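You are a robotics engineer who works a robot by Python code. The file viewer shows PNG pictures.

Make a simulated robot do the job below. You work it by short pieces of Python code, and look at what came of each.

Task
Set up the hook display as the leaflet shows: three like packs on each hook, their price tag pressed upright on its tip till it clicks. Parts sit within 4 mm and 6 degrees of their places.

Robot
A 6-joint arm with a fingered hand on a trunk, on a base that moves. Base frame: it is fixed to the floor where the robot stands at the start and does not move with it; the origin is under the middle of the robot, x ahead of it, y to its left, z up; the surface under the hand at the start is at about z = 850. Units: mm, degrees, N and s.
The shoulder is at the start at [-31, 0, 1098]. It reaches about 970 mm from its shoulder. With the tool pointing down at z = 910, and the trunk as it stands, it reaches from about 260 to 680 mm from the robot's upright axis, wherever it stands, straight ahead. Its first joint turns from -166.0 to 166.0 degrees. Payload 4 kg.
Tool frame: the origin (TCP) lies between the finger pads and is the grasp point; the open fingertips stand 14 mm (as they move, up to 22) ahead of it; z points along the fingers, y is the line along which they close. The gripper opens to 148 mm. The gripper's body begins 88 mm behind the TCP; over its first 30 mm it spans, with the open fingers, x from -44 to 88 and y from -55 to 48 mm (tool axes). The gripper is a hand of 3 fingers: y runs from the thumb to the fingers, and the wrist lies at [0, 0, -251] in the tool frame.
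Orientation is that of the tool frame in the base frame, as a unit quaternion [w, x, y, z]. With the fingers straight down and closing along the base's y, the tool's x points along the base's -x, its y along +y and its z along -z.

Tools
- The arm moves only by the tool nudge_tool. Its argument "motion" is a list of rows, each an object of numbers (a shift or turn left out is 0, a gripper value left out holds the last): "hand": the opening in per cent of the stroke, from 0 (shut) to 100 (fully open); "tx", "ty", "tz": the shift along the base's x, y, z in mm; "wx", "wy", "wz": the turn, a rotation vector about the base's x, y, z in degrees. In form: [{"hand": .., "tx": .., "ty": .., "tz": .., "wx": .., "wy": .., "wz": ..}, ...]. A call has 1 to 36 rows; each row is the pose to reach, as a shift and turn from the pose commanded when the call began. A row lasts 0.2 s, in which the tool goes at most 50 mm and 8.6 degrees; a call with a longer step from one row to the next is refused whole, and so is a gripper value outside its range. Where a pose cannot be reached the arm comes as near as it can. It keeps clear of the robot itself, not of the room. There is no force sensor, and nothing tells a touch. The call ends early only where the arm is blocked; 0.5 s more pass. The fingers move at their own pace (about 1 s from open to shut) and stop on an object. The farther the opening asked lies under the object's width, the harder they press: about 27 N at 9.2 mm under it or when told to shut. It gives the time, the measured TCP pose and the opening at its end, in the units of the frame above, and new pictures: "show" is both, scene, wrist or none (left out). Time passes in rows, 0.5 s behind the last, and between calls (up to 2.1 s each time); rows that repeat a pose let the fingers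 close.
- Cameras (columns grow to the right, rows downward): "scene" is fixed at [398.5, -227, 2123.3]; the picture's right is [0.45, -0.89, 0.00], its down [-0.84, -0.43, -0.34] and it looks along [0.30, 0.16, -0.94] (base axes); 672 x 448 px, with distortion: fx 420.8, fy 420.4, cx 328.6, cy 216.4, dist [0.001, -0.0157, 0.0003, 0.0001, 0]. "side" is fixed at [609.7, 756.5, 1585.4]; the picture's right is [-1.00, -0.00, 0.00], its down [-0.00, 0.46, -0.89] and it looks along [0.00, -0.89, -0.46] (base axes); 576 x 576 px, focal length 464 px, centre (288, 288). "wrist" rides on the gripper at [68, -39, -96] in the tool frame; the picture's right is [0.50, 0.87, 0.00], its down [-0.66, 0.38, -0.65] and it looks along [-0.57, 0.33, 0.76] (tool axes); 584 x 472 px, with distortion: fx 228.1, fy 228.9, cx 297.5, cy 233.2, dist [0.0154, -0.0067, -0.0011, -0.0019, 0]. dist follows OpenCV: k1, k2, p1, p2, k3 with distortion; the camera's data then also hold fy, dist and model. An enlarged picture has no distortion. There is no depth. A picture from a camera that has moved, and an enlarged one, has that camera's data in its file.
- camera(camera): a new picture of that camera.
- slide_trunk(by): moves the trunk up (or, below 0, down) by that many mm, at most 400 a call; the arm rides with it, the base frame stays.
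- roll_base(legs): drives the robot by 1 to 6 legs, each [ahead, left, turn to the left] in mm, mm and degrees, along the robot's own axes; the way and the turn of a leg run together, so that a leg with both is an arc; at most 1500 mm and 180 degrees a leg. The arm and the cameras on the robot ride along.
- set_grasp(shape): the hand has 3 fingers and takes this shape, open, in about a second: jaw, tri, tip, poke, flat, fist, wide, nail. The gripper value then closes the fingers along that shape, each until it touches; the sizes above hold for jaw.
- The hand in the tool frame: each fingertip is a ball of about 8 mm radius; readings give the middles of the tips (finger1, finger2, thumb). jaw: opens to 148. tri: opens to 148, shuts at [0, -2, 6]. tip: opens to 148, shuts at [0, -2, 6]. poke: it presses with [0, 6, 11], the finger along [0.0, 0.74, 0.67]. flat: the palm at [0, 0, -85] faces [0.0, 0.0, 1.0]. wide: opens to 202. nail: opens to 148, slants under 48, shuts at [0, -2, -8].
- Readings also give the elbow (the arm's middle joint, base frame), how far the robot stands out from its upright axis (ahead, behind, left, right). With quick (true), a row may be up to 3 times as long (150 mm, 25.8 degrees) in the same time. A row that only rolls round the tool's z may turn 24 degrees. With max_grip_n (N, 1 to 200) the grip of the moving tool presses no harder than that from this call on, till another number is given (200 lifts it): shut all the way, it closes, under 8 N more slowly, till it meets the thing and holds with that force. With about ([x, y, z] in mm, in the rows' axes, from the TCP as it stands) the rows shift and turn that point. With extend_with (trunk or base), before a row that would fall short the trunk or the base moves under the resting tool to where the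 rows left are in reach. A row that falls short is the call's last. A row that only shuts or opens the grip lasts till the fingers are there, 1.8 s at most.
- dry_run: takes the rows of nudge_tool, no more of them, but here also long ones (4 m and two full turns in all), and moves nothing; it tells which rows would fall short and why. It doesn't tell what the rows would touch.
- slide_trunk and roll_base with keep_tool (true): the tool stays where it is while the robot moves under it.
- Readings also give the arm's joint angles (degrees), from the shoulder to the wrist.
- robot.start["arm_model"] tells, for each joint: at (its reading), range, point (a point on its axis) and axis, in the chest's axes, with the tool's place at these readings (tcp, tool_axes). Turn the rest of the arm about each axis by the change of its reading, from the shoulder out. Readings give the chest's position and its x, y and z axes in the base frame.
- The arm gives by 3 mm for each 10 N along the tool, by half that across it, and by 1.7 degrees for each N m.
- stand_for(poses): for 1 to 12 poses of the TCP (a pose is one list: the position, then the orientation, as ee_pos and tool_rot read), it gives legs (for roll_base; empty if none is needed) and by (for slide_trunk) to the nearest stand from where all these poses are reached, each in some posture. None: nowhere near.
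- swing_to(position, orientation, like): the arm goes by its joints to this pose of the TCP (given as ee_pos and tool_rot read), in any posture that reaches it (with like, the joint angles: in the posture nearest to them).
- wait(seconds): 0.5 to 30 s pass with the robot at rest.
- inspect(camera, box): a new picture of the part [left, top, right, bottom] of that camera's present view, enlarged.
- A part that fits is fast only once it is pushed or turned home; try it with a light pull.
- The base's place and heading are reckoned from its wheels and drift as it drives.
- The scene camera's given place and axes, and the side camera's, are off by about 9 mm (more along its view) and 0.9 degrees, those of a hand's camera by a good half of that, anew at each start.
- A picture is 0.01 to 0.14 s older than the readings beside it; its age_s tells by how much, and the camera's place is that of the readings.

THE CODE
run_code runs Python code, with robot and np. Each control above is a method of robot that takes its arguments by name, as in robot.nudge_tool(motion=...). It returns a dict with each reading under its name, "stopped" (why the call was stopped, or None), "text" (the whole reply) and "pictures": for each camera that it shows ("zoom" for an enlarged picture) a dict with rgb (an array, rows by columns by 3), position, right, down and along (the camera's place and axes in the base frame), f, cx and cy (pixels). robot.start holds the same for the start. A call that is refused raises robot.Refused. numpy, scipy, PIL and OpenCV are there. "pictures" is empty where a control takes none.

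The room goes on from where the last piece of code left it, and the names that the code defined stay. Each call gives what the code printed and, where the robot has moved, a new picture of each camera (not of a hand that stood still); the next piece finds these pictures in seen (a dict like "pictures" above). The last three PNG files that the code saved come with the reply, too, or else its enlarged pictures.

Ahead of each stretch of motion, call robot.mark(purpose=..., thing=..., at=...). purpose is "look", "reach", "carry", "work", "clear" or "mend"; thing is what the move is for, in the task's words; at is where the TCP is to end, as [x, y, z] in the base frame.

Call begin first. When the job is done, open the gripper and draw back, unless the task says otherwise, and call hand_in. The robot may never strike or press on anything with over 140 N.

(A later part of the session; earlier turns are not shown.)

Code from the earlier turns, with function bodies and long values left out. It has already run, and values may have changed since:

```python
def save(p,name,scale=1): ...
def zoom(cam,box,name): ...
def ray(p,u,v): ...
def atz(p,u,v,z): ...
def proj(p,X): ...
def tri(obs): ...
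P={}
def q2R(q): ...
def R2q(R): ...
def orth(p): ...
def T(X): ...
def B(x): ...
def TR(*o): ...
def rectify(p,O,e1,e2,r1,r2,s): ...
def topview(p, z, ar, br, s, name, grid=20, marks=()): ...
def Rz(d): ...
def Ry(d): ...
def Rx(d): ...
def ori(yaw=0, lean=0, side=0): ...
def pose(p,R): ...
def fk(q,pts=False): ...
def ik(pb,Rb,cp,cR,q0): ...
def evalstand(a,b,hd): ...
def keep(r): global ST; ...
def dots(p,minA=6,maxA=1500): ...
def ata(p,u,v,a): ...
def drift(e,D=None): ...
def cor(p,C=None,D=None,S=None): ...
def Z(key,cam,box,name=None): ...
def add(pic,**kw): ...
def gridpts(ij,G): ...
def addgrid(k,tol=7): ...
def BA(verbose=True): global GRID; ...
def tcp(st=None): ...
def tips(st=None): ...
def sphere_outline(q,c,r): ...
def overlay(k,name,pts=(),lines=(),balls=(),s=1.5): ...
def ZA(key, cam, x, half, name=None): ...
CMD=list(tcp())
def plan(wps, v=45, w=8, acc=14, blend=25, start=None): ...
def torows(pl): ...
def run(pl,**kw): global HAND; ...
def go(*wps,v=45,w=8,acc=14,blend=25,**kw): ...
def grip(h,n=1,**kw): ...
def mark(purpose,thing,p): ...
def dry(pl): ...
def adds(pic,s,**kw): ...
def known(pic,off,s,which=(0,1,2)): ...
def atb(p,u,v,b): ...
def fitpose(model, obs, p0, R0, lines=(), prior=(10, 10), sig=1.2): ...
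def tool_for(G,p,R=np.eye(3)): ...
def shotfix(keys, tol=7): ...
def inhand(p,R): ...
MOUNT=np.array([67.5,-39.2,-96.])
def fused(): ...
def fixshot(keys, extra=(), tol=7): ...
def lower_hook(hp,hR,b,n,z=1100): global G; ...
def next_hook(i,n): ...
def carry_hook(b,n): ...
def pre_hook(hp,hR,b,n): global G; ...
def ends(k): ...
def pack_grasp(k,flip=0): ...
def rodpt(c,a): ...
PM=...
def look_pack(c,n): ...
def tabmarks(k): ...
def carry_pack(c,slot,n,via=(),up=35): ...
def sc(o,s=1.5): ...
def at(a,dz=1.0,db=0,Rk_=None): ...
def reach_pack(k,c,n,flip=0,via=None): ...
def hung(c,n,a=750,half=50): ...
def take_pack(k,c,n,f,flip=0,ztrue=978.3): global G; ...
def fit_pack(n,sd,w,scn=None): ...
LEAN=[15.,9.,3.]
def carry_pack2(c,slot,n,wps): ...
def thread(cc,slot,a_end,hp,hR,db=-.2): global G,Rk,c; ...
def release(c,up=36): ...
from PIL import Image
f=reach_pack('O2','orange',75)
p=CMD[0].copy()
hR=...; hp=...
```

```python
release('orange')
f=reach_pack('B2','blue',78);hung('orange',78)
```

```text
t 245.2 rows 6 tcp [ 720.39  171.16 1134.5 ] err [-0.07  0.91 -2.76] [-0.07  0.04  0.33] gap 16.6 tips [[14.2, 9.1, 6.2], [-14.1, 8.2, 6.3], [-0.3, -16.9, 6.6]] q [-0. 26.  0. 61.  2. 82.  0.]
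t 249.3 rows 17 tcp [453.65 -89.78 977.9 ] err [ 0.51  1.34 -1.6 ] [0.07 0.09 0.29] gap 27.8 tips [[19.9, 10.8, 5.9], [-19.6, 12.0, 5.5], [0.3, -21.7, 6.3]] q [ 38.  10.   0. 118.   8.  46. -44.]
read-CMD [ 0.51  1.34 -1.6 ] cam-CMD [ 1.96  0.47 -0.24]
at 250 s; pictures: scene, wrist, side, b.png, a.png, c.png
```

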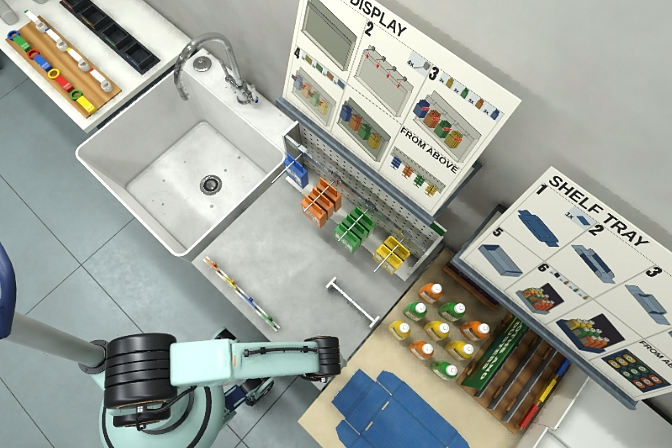

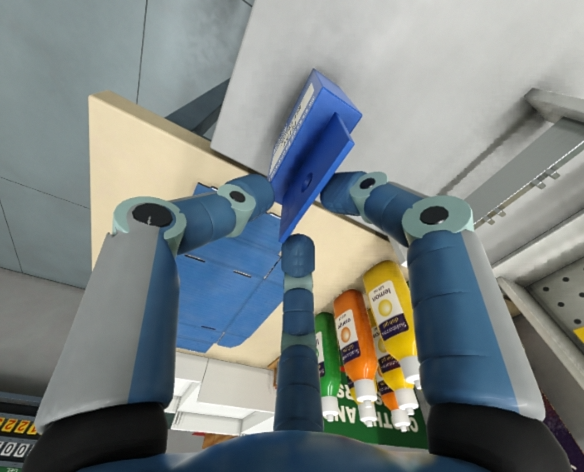

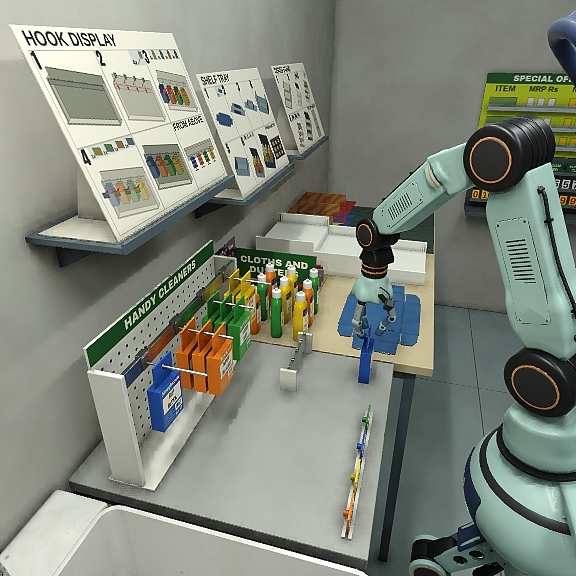

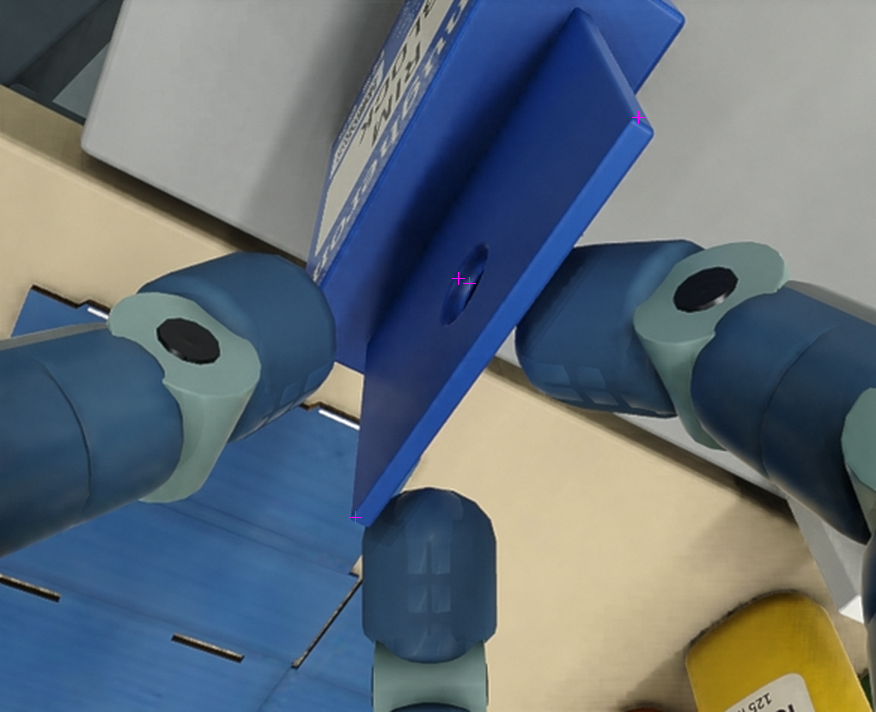

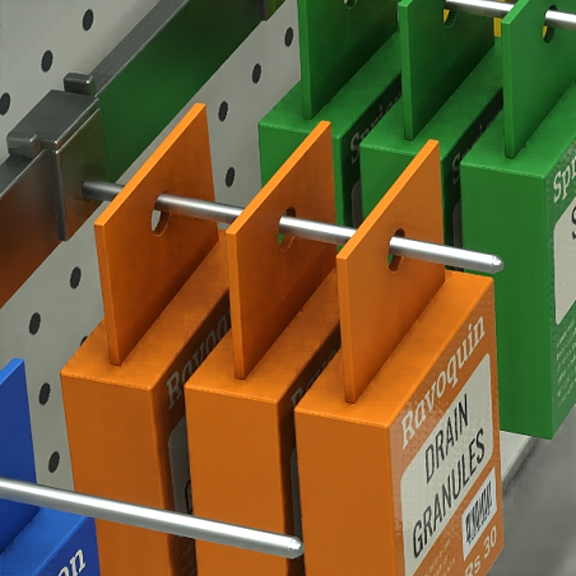

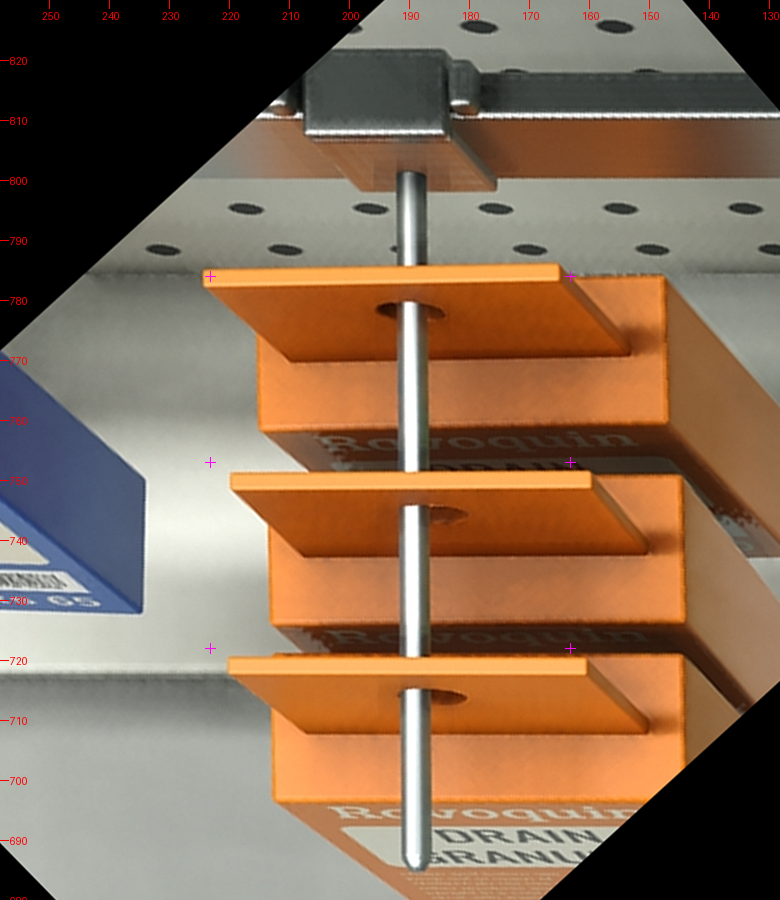

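```python
take_pack('B2','blue',78,f); p=CMD[0].copy()
LEAN[1]=8.2
carry_pack2('blue',1,79,lambda pt,Rt:[(p+[0,0,25],None,0,20),(p+[20,50,95],None,0),(np.array([590,215,1102.]),None,0),(pt+[-22,0,3],Rt,0)])
```

```text
trim [-0.93  0.    0.  ]
t 250.3 rows 1 tcp [452.14 -89.58 979.1 ] err [-0.08  1.55 -0.4 ] [0.07 0.09 0.29] gap 27.8 tips [[19.9, 10.8, 5.9], [-19.6, 12.0, 5.5], [0.3, -21.7, 6.3]] q [ 39.  10.   0. 118.   8.  46. -44.]
t 252.0 rows 3 tcp [452.05 -89.6  979.2 ] err [-0.17  1.52 -0.3 ] [0.07 0.09 0.29] gap 3.4 tips [[6.3, 4.5, 4.9], [-4.9, 5.1, 5.1], [-0.1, -9.9, 5.1]] q [ 39.  10.   0. 118.   8.  46. -44.]
G [16.59 -3.   10.28]
t 256.7 rows 21 tcp [ 676.7   296.34 1098.3 ] err [-2.37 -0.69 -2.32] [-0.09  0.1   0.25] gap 3.4 tips [[4.8, 4.0, 4.6], [-4.9, 5.1, 5.1], [0.1, -9.0, 5.1]] q [-16.  18.   0.  81.  -5.  64.  19.]
read-CMD [-2.37 -0.69 -2.32] cam-CMD [-1.56  0.03 -1.88]
at 257 s; pictures: scene, wrist, side, a.png, b.png, c.png
```

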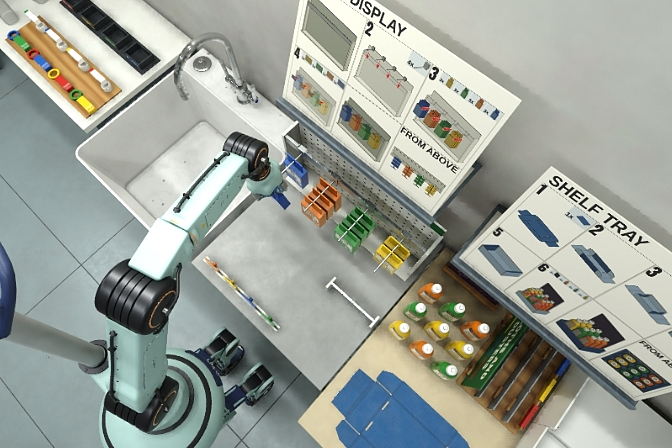

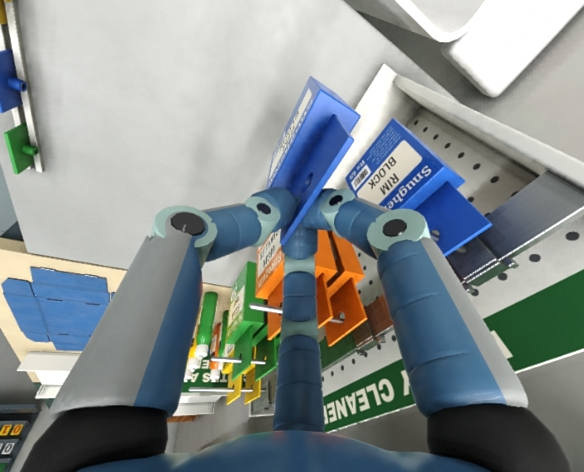

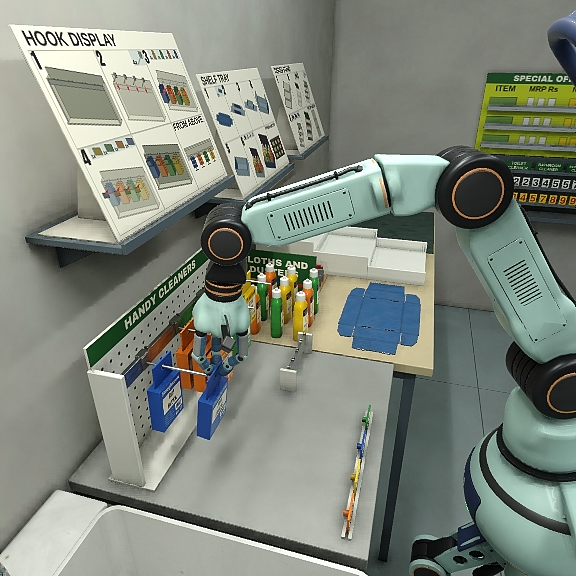

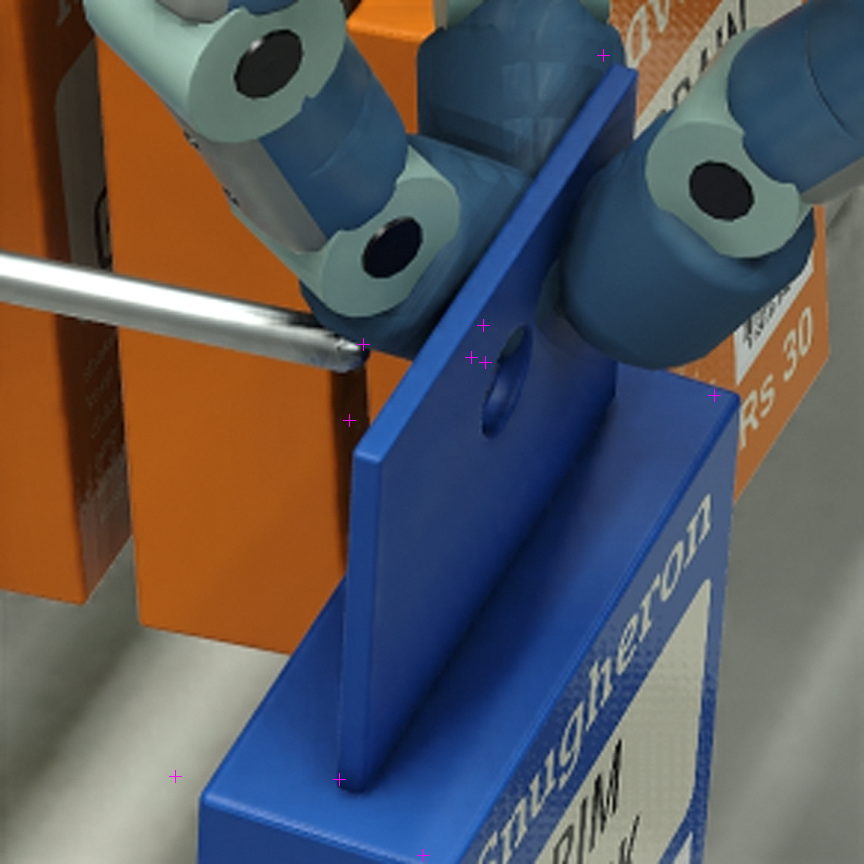

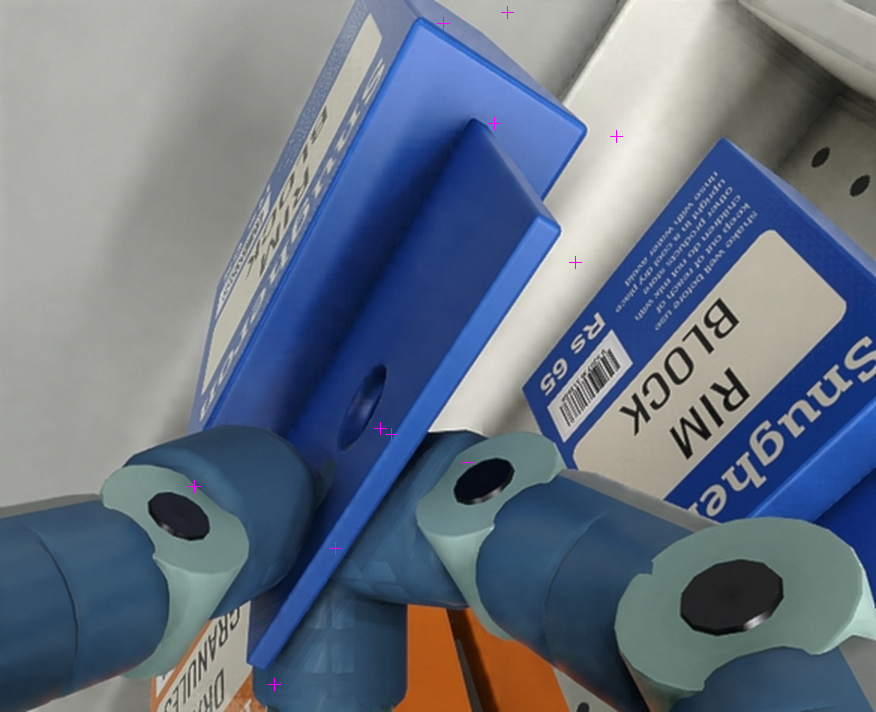

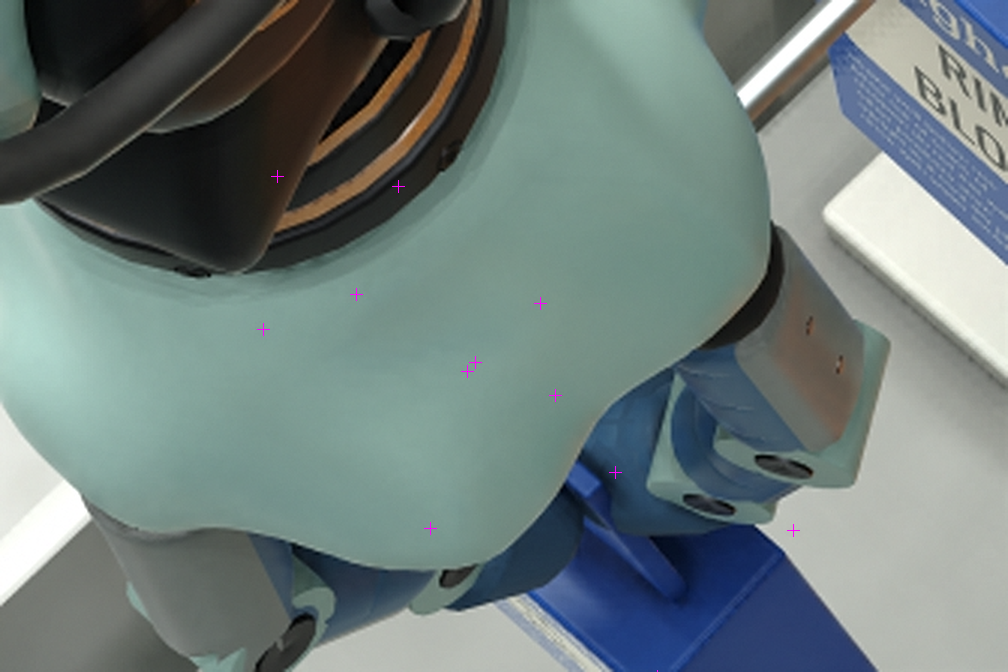

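```python
hp,hR=fit_pack(79,dict(TL=(367,458),TR=(626,67),holeF=(506,381),BBL=(202,802),BFR=(740,397),tabFL=(361,793)),dict(TL=(552,224),TR=(257,666),holeF=(363,408),BFL=(420,18),BBL=(588,127),tabFL=(472,118)))
assert np.linalg.norm((hp-rodpt('blue',678))[1:])<3
c='blue';G=inhand(hp,hR);Rk=Ry(-8.2)
go(at(683,1,-.2)+(0,4),at(700,1,-.2)+(0,6),at(734,1,-.2)+(0,12),at(754,.7,-.2)+(0,3.5),blend=3,acc=5)
print('wrist',CMD[0]+CMD[1]@[0,0,-251]);fused()
ZA('sd80','side',rodpt('blue',765)+[0,0,-15],60,'a.png');Z('w80','wrist',[190,60,490,300],'b.png')
```

```text
w79b 7 [0.47 0.45]
shot [-0.49  0.68 -0.54 -0.04  0.07  0.01] rms 0.3293566705834175
fit [ 675.76  313.5  1087.87] rot [-2.69 -8.72 -0.24] rms 1.9281395176800142 sd [0.14 0.15 0.23 0.2  0.26 0.19]
expected [ 678.    313.7  1090.08] tcp-hole [  3.31 -16.46  12.75]
t 260.0 rows 15 tcp [ 756.48  295.29 1102.9 ] err [-1.08 -1.2  -0.3 ] [-0.2  -0.11  0.25] gap 3.1 tips [[4.8, 4.0, 4.6], [-4.9, 5.1, 5.1], [0.1, -9.0, 5.1]] q [-13.  32.   0.  58.  -1.  74.  14.]
wrist [ 724.04  284.68 1351.67]
read-CMD [-1.08 -1.2  -0.3 ] cam-CMD [ 0.19 -3.36  0.31]
at 260 s; pictures: scene, wrist, side, a.png, b.png
```

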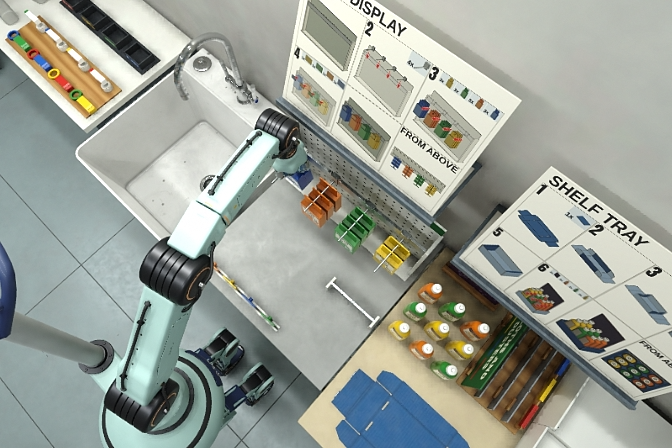

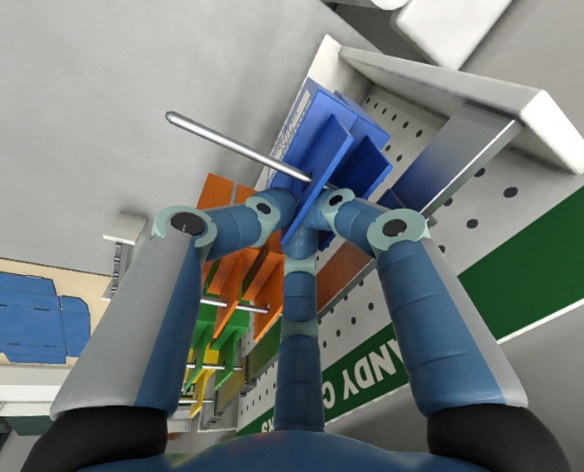

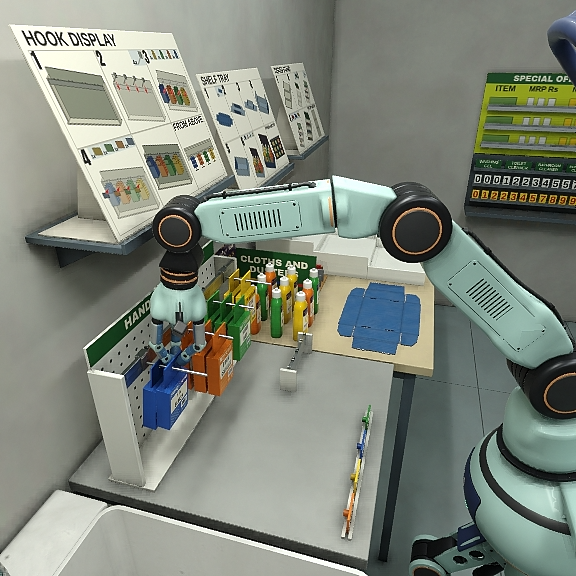

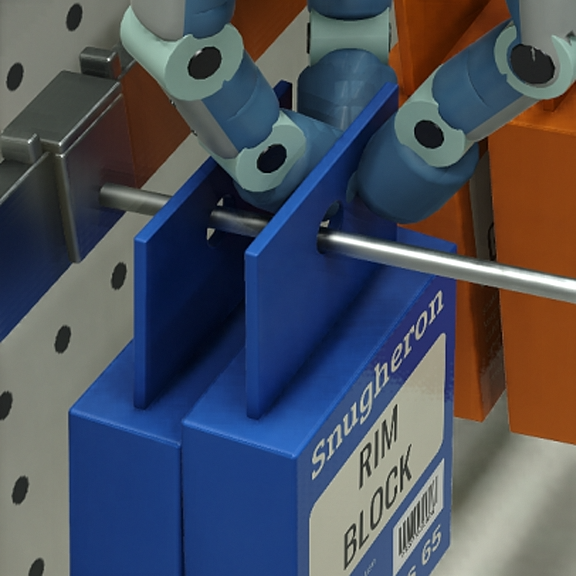

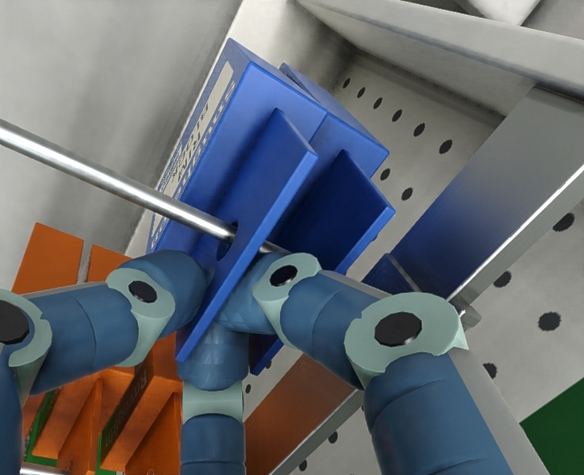

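```python
Z('w80b','wrist',[340,60,584,258])
try: fixshot(['w80b'])
except Exception as e: print(e)
o1=dict(TL=[('sd80',141,238),('w80',390,207)],TR=[('sd80',285,81)],BBL=[('sd80',69,412),('w80',389,152)],tabFL=[('sd80',146,409),('w80',341,149)])
h1,R1=fitpose(PM,o1,np.array([780,312,1088.]),Ry(-8))
o2=dict(TL=[('sd80',252,253),('w80',313,154)],TR=[('sd80',394,84),('w80',181,360)],BBL=[('sd80',182,424),('w80',328,114)],BFL=[('sd80',299,456),('w80',252,61)],tabFL=[('sd80',259,419),('w80',275,108)])
h2,R2=fitpose(PM,o2,np.array([754,313,1091.]),Ry(-8))
print(h1+R1@[0,0,5.6],h2+R2@[0,0,5.6])
```

```text
w80b 12 [-2.43  0.23]
shot [ 0.49 -1.08 -2.17 -0.05 -0.05  0.04] rms 1.0141574155537547
fit [ 781.73  311.04 1088.3 ] rot [ 1.31 -8.13  0.65] rms 1.286539451063703 sd [0.3  0.34 0.37 0.57 0.53 0.38]
fit [ 754.77  312.6  1093.1 ] rot [-0.96 -7.82 -0.15] rms 1.3617739231117838 sd [0.22 0.19 0.3  0.31 0.34 0.34]
[ 780.94  310.91 1093.84] [ 754.01  312.69 1098.65]
at 260 s; pictures: 596_zoom.png
```

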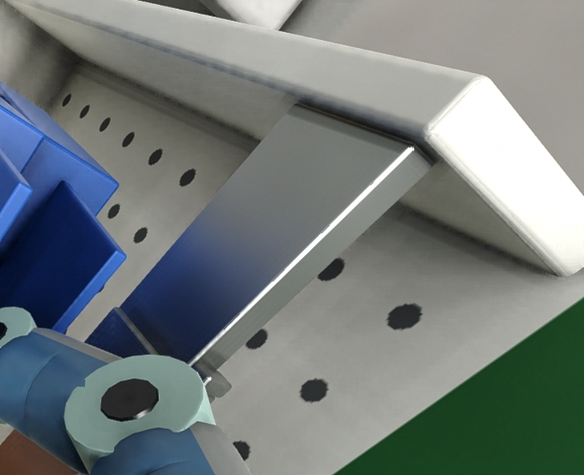

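```python
run([at(755,.2,0)+(0.,),at(756.1,0,0)+(0.,),at(756.1,0,0)+(0.,),at(755,-.5,.3)+(0.,),at(754,-1,.5)+(0.,)])
release('blue')
ZA('sd81','side',rodpt('blue',765)+[0,0,-15],60,'a.png');Z('w81','wrist',[190,20,490,260],'b.png')
```

```text
t 261.2 rows 5 tcp [ 756.93  297.39 1099.1 ] err [-0.62  0.2  -2.4 ] [-0.1  -0.18  0.16] gap 3.1 tips [[4.8, 4.0, 4.6], [-4.9, 5.1, 5.1], [0.1, -9.0, 5.1]] q [-13.  32.   0.  58.  -1.  74.  14.]
t 263.0 rows 6 tcp [ 752.57  291.41 1135.7 ] err [ 0.02 -0.78 -1.8 ] [-0.1  -0.18  0.16] gap 17.8 tips [[13.5, 7.1, 5.6], [-14.0, 9.0, 6.6], [-0.1, -16.9, 6.4]] q [-13.  30.   0.  54.  -1.  78.  14.]
at 265 s; pictures: scene, wrist, side, a.png, b.png
```

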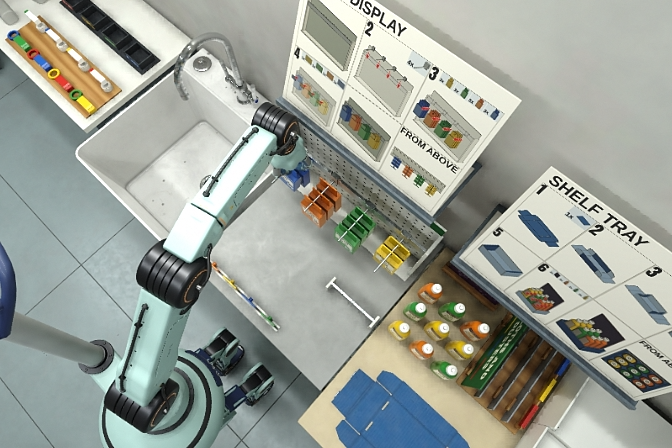

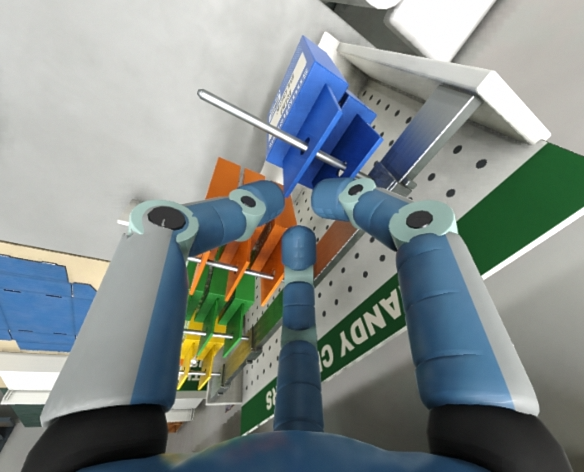

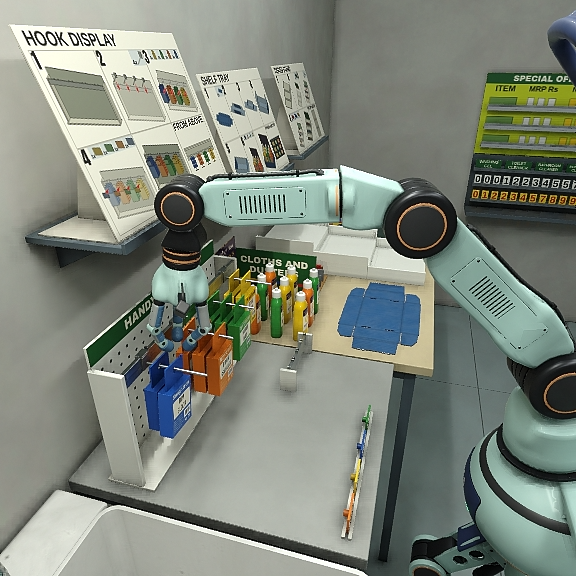

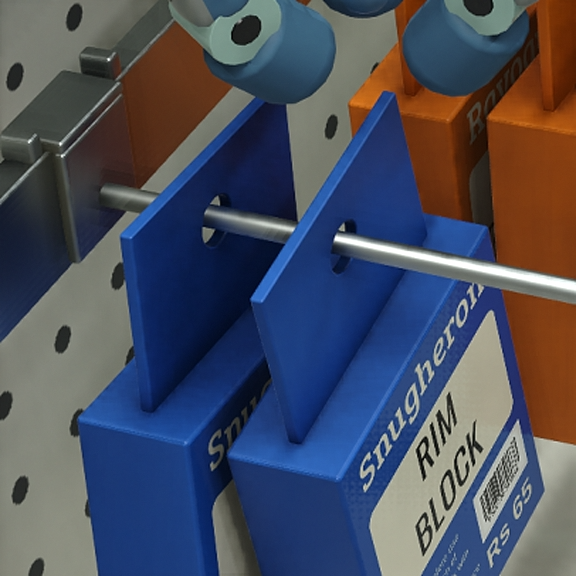

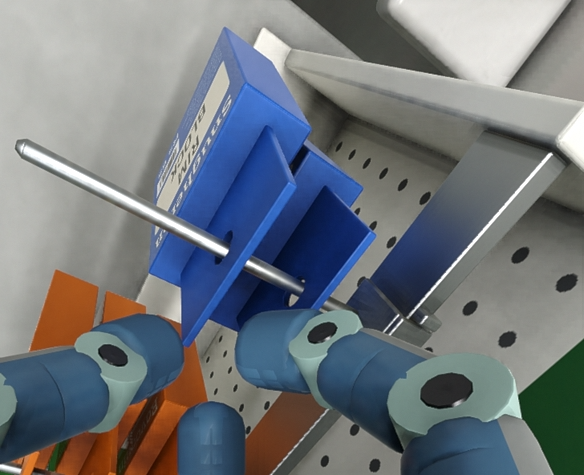

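```python
save(P['w0'],'a.png',1.6);save(P['w2_stock'],'b.png',1.4)
Image.fromarray(robot.start['pictures']['side']['rgb']).resize((1152,1152),Image.LANCZOS).save('c.png')
for k in ['w0','w1','w2','w2_stock','w2_stock2']: print(k,T(np.array(P[k]['position'])),T(np.array(P[k]['along'])),P[k]['f'])
print(robot.start['text'][:1500])
```

```text
w0 [ 245.25 -328.3  1361.6 ] [ 0.46  0.47 -0.76] 228.1
w1 [ 298.29 -223.93 1363.  ] [ 0.57  0.33 -0.76] 228.1
w2 [ 521.18   90.47 1036.2 ] [ 0.04 -0.65 -0.76] 446.3
w2_stock [ 521.18   90.47 1036.2 ] [ 0.04 -0.65 -0.76] 974.7
w2_stock2 [ 521.18   90.47 1036.2 ] [ 0.04 -0.65 -0.76] 411.4
clock: 0.0
ee_pos: [216.8, -340.5, 1266.7]
tool_rot: [0.001, 0.0, 1.0, 0.0]
finger_gap: 147.8
shape: jaw
fingertips: [[71.4, 40.2, 6.1], [-71.4, 40.7, 6.6], [1.0, -81.9, 6.3]]
joint angles: [62.2, 1.2, 0.0, 82.1, 7.9, 92.5, -151.6]
elbow: [50.7, -43.9, 1463.8]
trunk travel left (down, up): [-250.0, 67.0]
robot x, y, heading: [-1.6, -2.0, 0.0]
stands out: [299.0, 293.0, 341.0, 431.0]
chest position: [-60.2, 0.8, 1104.3]
chest axes: [[0.988, 0.0, -0.1542], [0.0, 1.0, 0.0], [0.1542, 0.0, 0.988]]
at 265 s; pictures: a.png, b.png, c.png
```

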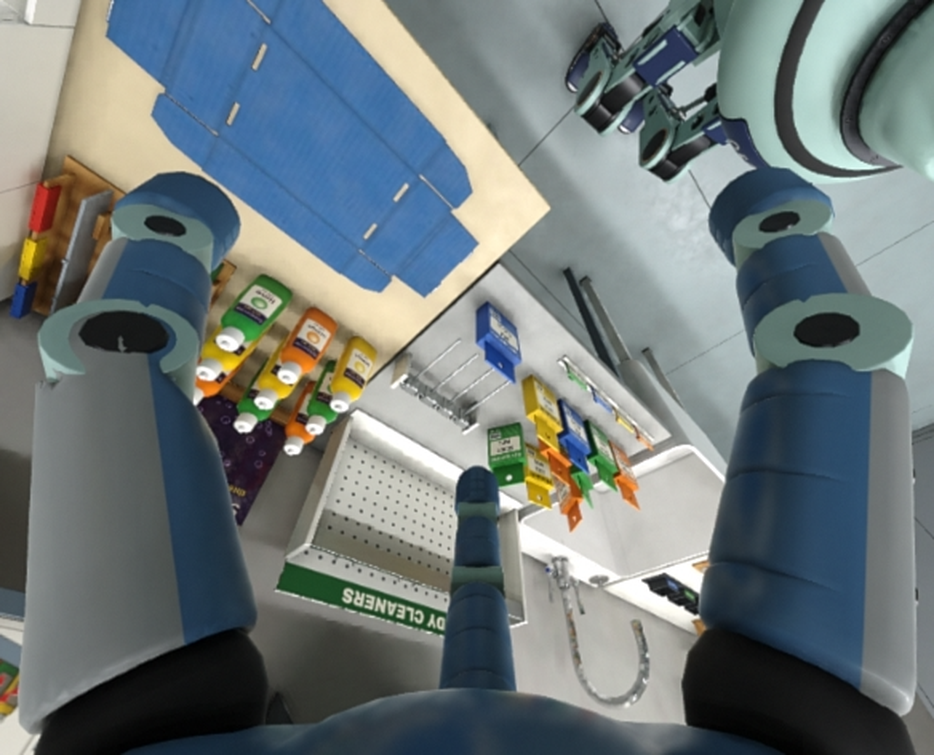

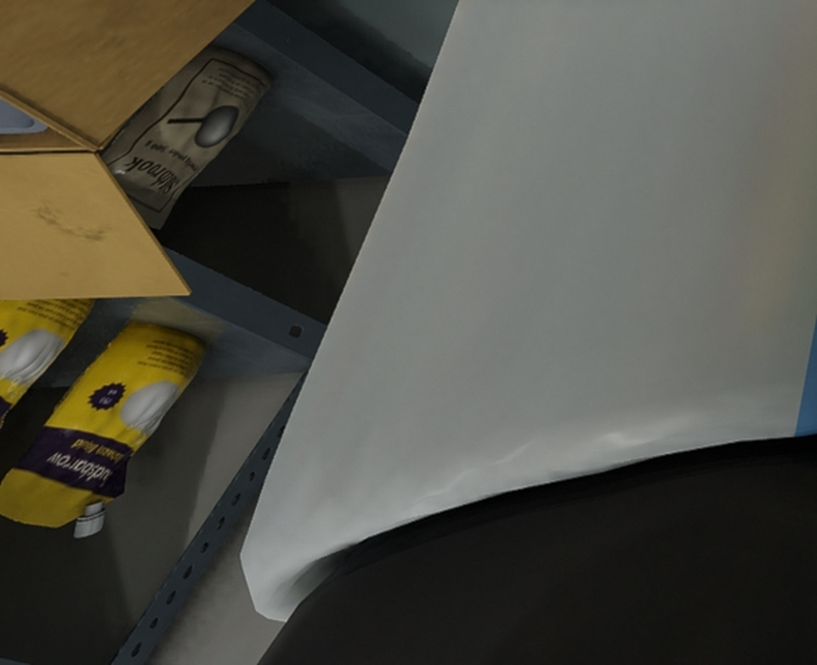

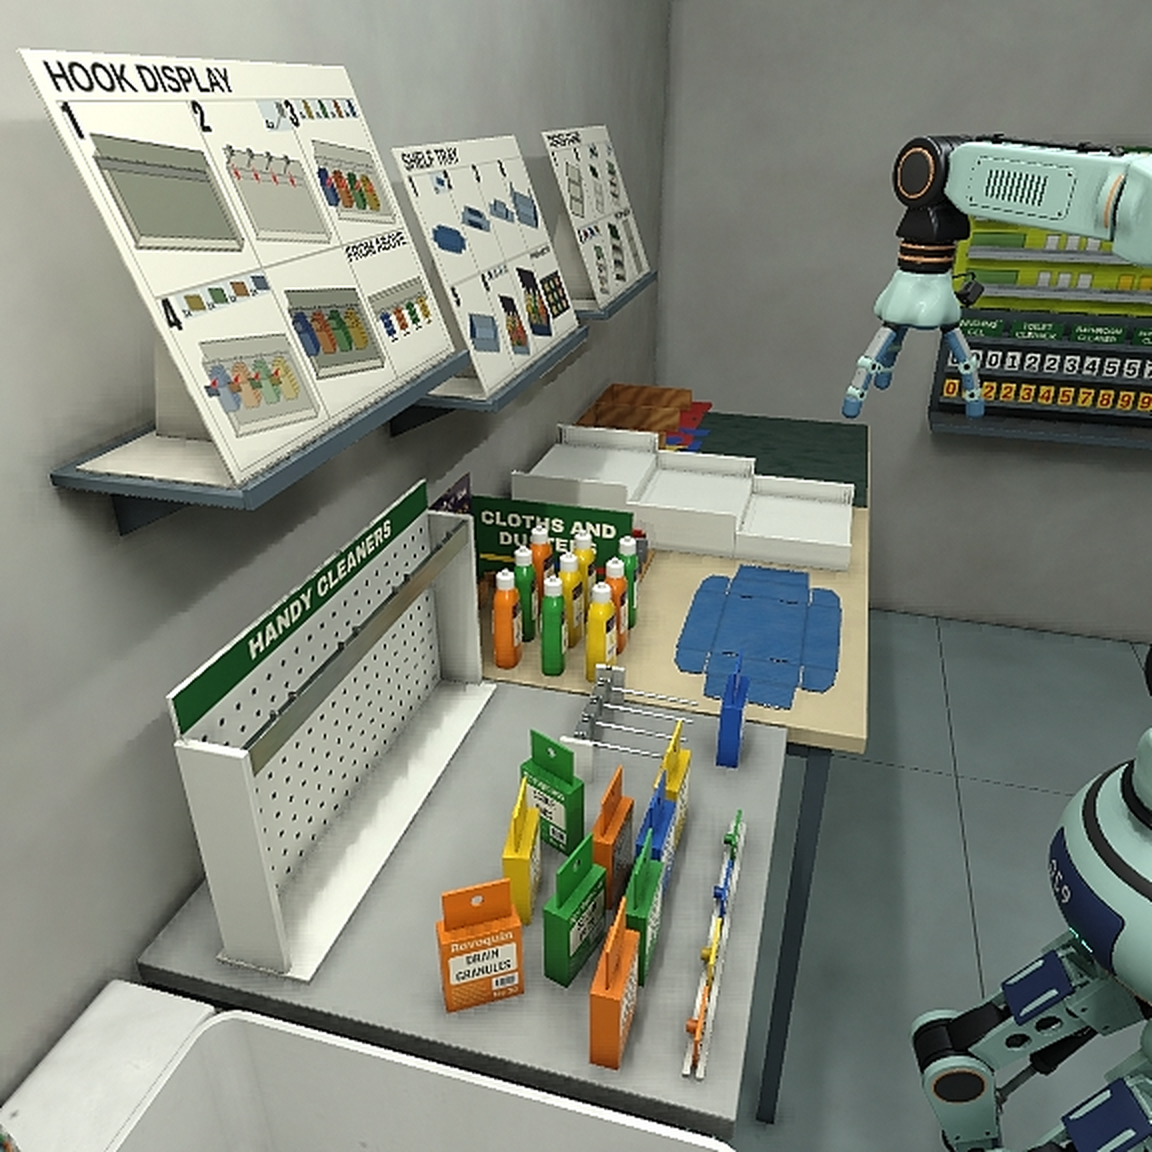

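```python
P['sdS']=dict(robot.start['pictures']['side'],cam='side',epoch=0);P['scS']=dict(robot.start['pictures']['scene'],cam='scene',epoch=0)
for nm,(u,v) in dict(back_left=(139,958),front_left=(738,1112),base_BL=(219,960),base_FL=(307,979)).items():
    print(nm,T(atz(cor(P['sdS']),u/2,v/2,850)))
print('header top', atb(P['sdS'],168/2,693/2,385), 'side top back',atb(P['sdS'],176/2,742/2,395),'side top front',atb(P['sdS'],246/2,755/2,395))
print('tap base',TR(('sc0',247,100),('w0',560/1.6,560/1.6)))
print('tap spout',TR(('sc0',184,97),('w0',637/1.6,622/1.6)))
print('tap arch',TR(('sc0',205,37),('w0',618/1.6,702/1.6)))
print('sink FL', T(atz(cor(P['scS']),76,152,880)),'FR',T(atz(cor(P['scS']),181,257,880)),'BR',T(atz(cor(P['scS']),285,160,880)))
print('sink rim', TR(('scS',181,256),('sdS',728/2,1145/2)))
Z('tap','scene',[150,10,300,130],'a.png')
```

```text
back_left [958.45 403.35 850.  ]
front_left [383.07 400.19 850.  ]
base_BL [882.65 384.42 850.  ]
base_FL [789.73 380.77 850.  ]
header top [ 864.89  385.   1161.98] side top back [ 859.23  395.   1121.68] side top front [ 794.12  395.   1122.34]
tap base (array([899.2 , 693.31, 873.9 ]), array([6.84, 6.84]))
tap spout (array([ 713.46,  710.8 , 1069.5 ]), array([1.58, 1.58]))
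tap arch (array([ 833.92,  718.21, 1205.52]), array([16.54, 16.54]))
sink FL [376.53 963.19 880.  ] FR [376.41 429.76 880.  ] BR [825.07 426.47 880.  ]
sink rim (array([381.95, 437.59, 862.7 ]), array([4.46, 4.46]))
at 267 s; pictures: a.png
```

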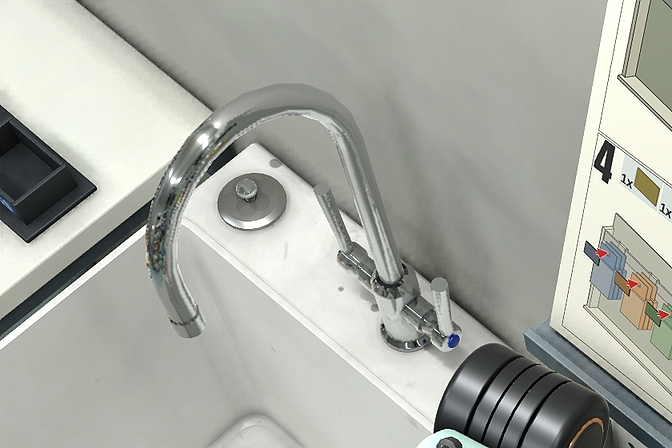

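```python
CR=np.array([[.5,.87,0],[-.66,.38,-.65],[-.57,.33,.76]])
def wproj(p,R,X):
    d=(np.atleast_2d(X)-(p+R@MOUNT))@R@CR.T
    return np.c_[297.5+228*d[:,0]/d[:,2],233+228*d[:,1]/d[:,2]]
TG=np.array([[915,380,880],[915,150,880],[915,-110,880],[915,-110,980],[420,470,620],[600,470,620],[800,470,620]],float)
for yaw in (-130,-150,-170):
  for lean in (25,35):
    R=Ry(-lean)@ori(yaw);p=np.array([893,492,1065.])
    print(yaw,lean,'cam',p+R@MOUNT,'wrist',p+R@[0,0,-251],np.round(wproj(p,R,TG)).tolist())
```

```text
-130 25 cam [ 864.54  568.91 1157.65] wrist [ 786.92  492.   1292.48] [[272.0, 215.0], [299.0, 301.0], [314.0, 352.0], [333.0, 387.0], [-82.0, 210.0], [46.0, 172.0], [162.0, 138.0]]
-130 35 cam [ 848.88  568.91 1151.3 ] wrist [ 749.03  492.   1270.61] [[252.0, 223.0], [285.0, 308.0], [304.0, 357.0], [327.0, 390.0], [-211.0, 264.0], [-24.0, 201.0], [119.0, 153.0]]
-150 25 cam [ 887.64  559.7  1168.43] wrist [ 786.92  492.   1292.48] [[302.0, 218.0], [356.0, 295.0], [390.0, 343.0], [420.0, 378.0], [56.0, 286.0], [123.0, 234.0], [196.0, 178.0]]
-150 35 cam [ 869.77  559.7  1165.93] wrist [ 749.03  492.   1270.61] [[284.0, 232.0], [344.0, 305.0], [381.0, 351.0], [414.0, 381.0], [0.0, 340.0], [85.0, 270.0], [167.0, 203.0]]
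-170 25 cam [ 906.51  542.33 1177.22] wrist [ 786.92  492.   1292.48] [[331.0, 213.0], [417.0, 277.0], [476.0, 321.0], [526.0, 356.0], [153.0, 323.0], [189.0, 269.0], [232.0, 204.0]]
-170 35 cam [ 886.81  542.33 1177.86] wrist [ 749.03  492.   1270.61] [[317.0, 231.0], [405.0, 290.0], [467.0, 331.0], [519.0, 360.0], [127.0, 372.0], [168.0, 305.0], [214.0, 233.0]]
at 267 s; pictures: none, as the robot has not moved
```

```python
R1=Ry(-18)@ori(-118);R2=Ry(-30)@ori(-146)
w1=[([742,380,1150],None,25),([735,490,1135],R1,40)]
dry(plan(w1+[([893,495,1070],R2,45)]))
mark('look','missing blue and yellow packs',[735,490,1135])
go(*w1,v=40)
Z('w82','wrist',[0,0,584,472],'a.png')
```

```text
would fall short: row 10, 11, 12, 13 (row 10: the arm is stretched; short by 11.0 mm and 2.0 degrees; no clear posture reaches the last pose from here; it does with the base 100.0 mm ahead and 0.0 to the left; it does with the tool turned by [7.0, -28.0, 8.0] degrees about the base axes; with extend_with the robot looks for a place from which the rows are in reach)
fingertips at the last pose, as now bent (base frame): [[1008.0, 236.0, 1072.0], [985.0, 226.0, 1060.0], [990.0, 255.0, 1059.0]]
t 269.0 rows 9 tcp [ 734.12  490.71 1136.4 ] err [-0.88  0.71  1.4 ] [-0.2   0.02  0.19] gap 58.9 tips [[32.4, 17.5, 6.0], [-32.4, 19.3, 5.5], [0.1, -38.2, 6.2]] q [-34.  37.   0.  46. -15.  75.  63.]
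at 269 s; pictures: scene, wrist, side, a.png
```

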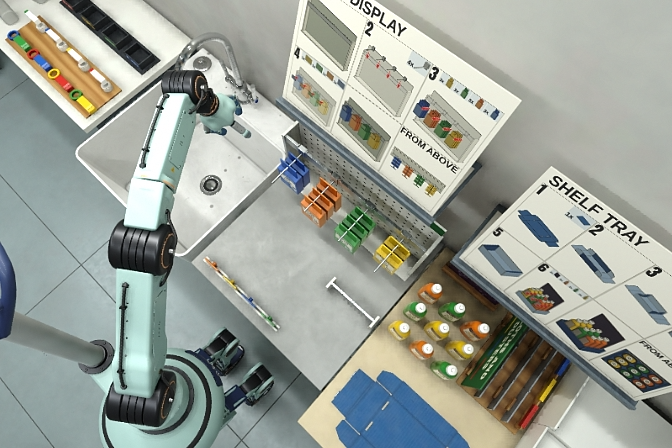

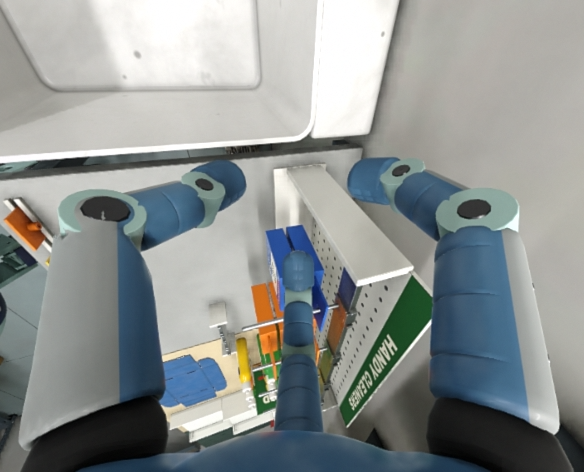

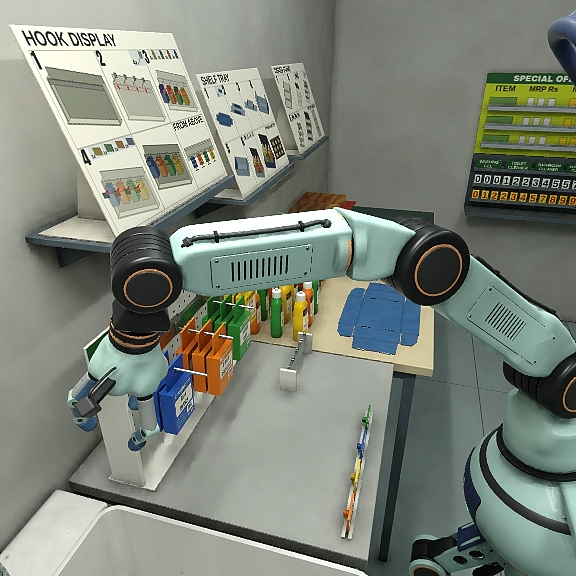

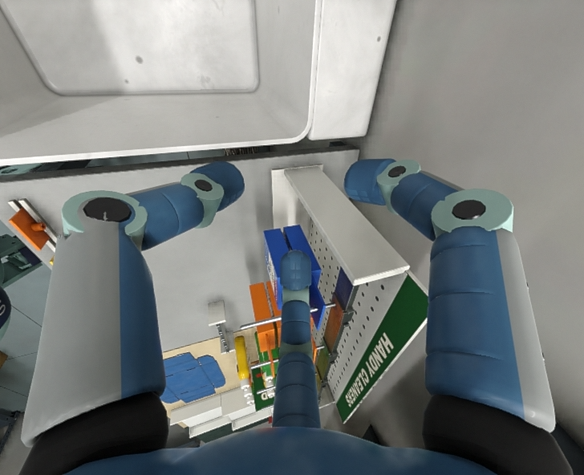

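```python
def lookR(az,el):
    z=np.array([np.cos(np.radians(az))*np.cos(np.radians(el)),np.sin(np.radians(az))*np.cos(np.radians(el)),np.sin(np.radians(el))])
    up=np.array([0,0,1.])-z*z[2];up/=np.linalg.norm(up)
    u=np.array([68,-39,0.]);u/=np.linalg.norm(u)
    return np.c_[up,np.cross(z,up),z]@np.c_[u,np.cross([0,0,1.],u),[0,0,1.]].T
def lookP(azw,r,zw,az,el):
    R=lookR(az,el);w=np.array([150+r*np.cos(np.radians(azw)),160+r*np.sin(np.radians(azw)),zw]);return w+251*R[:,2],R
pA,RA=lookP(42,430,1400,108,5);print(pA)
pl=plan([(pA,RA,60)],v=45,w=8);print(len(pl));dry(pl)
pB,RB=lookP(75,430,1400,150,5);pC,RC=lookP(105,430,1420,190,5)
pl=plan([(pA,RA,60),(pB,RB,60),(pC,RC,60)],v=45,w=8);print(len(pl));dry(pl)
print(robot.start['arm_model'])
```

```text
[ 392.28  685.53 1421.88]
16
every row is in reach
fingertips at the last pose, as now bent (base frame): [[591.0, 563.0, 1440.0], [560.0, 567.0, 1384.0], [526.0, 560.0, 1440.0]]
30
would fall short: row 20, 21, 22, 23, 24, 25, 26, 27, 28, 29, 30 (row 20: the arm would meet the robot's body; short by 39.0 mm and 5.0 degrees; the last pose is in reach with the trunk moved by -150.0 mm; with extend_with the robot looks for a place from which the rows are in reach)
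fingertips at the last pose, as now bent (base frame): [[-61.0, 601.0, 1460.0], [-69.0, 571.0, 1404.0], [-67.0, 537.0, 1460.0]]
{'at': [62.17, 1.23, 0.0, 82.08, 7.89, 92.46, -151.57], 'range': [[-164.0, 164.0], [-84.0, 118.0], [0.0, 0.0], [2.0, 147.0], [-164.0, 164.0], [-115.0, 115.0], [-172.0, 172.0]], 'point': [[30.0, 0.0, -167.5], [30.0, 0.0, 0.0], [31.1, -2.1, 112.3], [51.5, -40.8, 373.5], [100.7, -134.0, 424.1], [209.7, -340.4, 451.5], [220.5, -340.4, 382.3]], 'axis': [[0.0, 0.0, -1.0], [0.8843, 0.4668, 0.0], [0.0, 0.0, 0.0], [0.8843, 0.4668, 0.0], [0.4637, -0.8783, 0.1164], [0.8685, 0.4765, 0.1364], [0.1552, -0.0001, -0.9879]], 'slides': [False, False, False, False, False, False, False], 'tcp': [248.6, -340.4, 203.8], 'tool_axes': [[-0.9879, -0.0005, -0.1552], [-0.0005, 1.0, -0.0001], [0.1552, -0.0001, -0.9879]]}
at 269 s; pictures: scene, wrist, side
```

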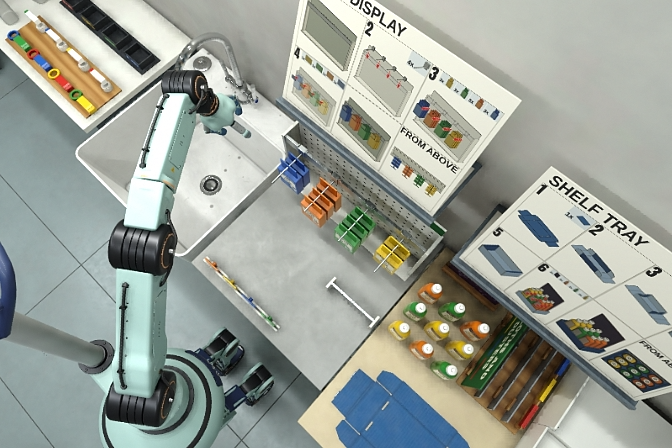

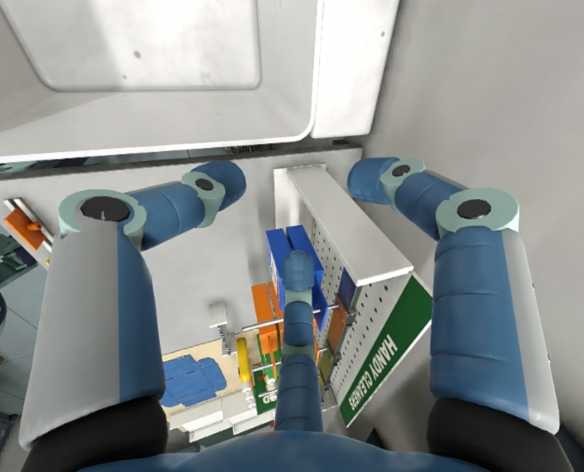

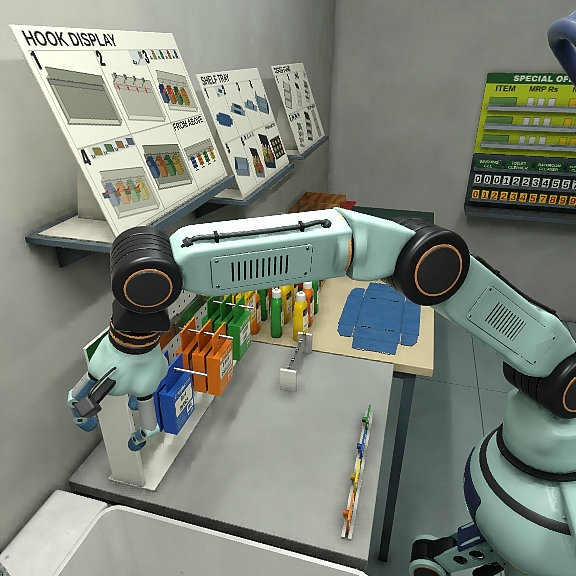

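```python
for yaw in (-150,-160):
  for lean in (44,50):
    R=Ry(-lean)@ori(yaw);p=np.array([910,485,1075.])
    print(yaw,lean,'cam',p+R@MOUNT,'wrist',p+R@[0,0,-251],np.round(wproj(p,R,TG[:4])).tolist())
    dry(plan([(p,R,24)]))
w=P['w82']
print('wall foot',[T(atz(cor(w),u,v,850)) for u,v in [(358,150),(355,160)]])
```

```text
-150 44 cam [ 871.26  552.7  1171.05] wrist [ 735.64  485.   1255.55] [[256.0, 249.0], [324.0, 318.0], [366.0, 361.0], [401.0, 388.0]]
every row is in reach
fingertips at the last pose, as now bent (base frame): [[1035.0, 218.0, 1095.0], [988.0, 197.0, 1057.0], [1005.0, 260.0, 1056.0]]
-150 50 cam [ 861.44  552.7  1166.47] wrist [ 717.72  485.   1236.34] [[247.0, 259.0], [318.0, 327.0], [362.0, 368.0], [399.0, 392.0]]
every row is in reach
fingertips at the last pose, as now bent (base frame): [[1032.0, 219.0, 1098.0], [989.0, 197.0, 1056.0], [1006.0, 260.0, 1055.0]]
-160 44 cam [ 879.3   544.92 1178.8 ] wrist [ 735.64  485.   1255.55] [[276.0, 253.0], [355.0, 314.0], [407.0, 355.0], [449.0, 381.0]]
every row is in reach
fingertips at the last pose, as now bent (base frame): [[1033.0, 212.0, 1095.0], [985.0, 202.0, 1053.0], [1009.0, 262.0, 1060.0]]
-160 50 cam [ 868.61  544.92 1175.03] wrist [ 717.72  485.   1236.34] [[268.0, 264.0], [350.0, 323.0], [404.0, 362.0], [448.0, 385.0]]
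every row is in reach
fingertips at the last pose, as now bent (base frame): [[1030.0, 213.0, 1098.0], [987.0, 201.0, 1052.0], [1011.0, 261.0, 1060.0]]
wall foot [array([954.9 , 407.12, 850.  ]), array([952.96, 387.57, 850.  ])]
at 269 s; pictures: scene, wrist, side
```

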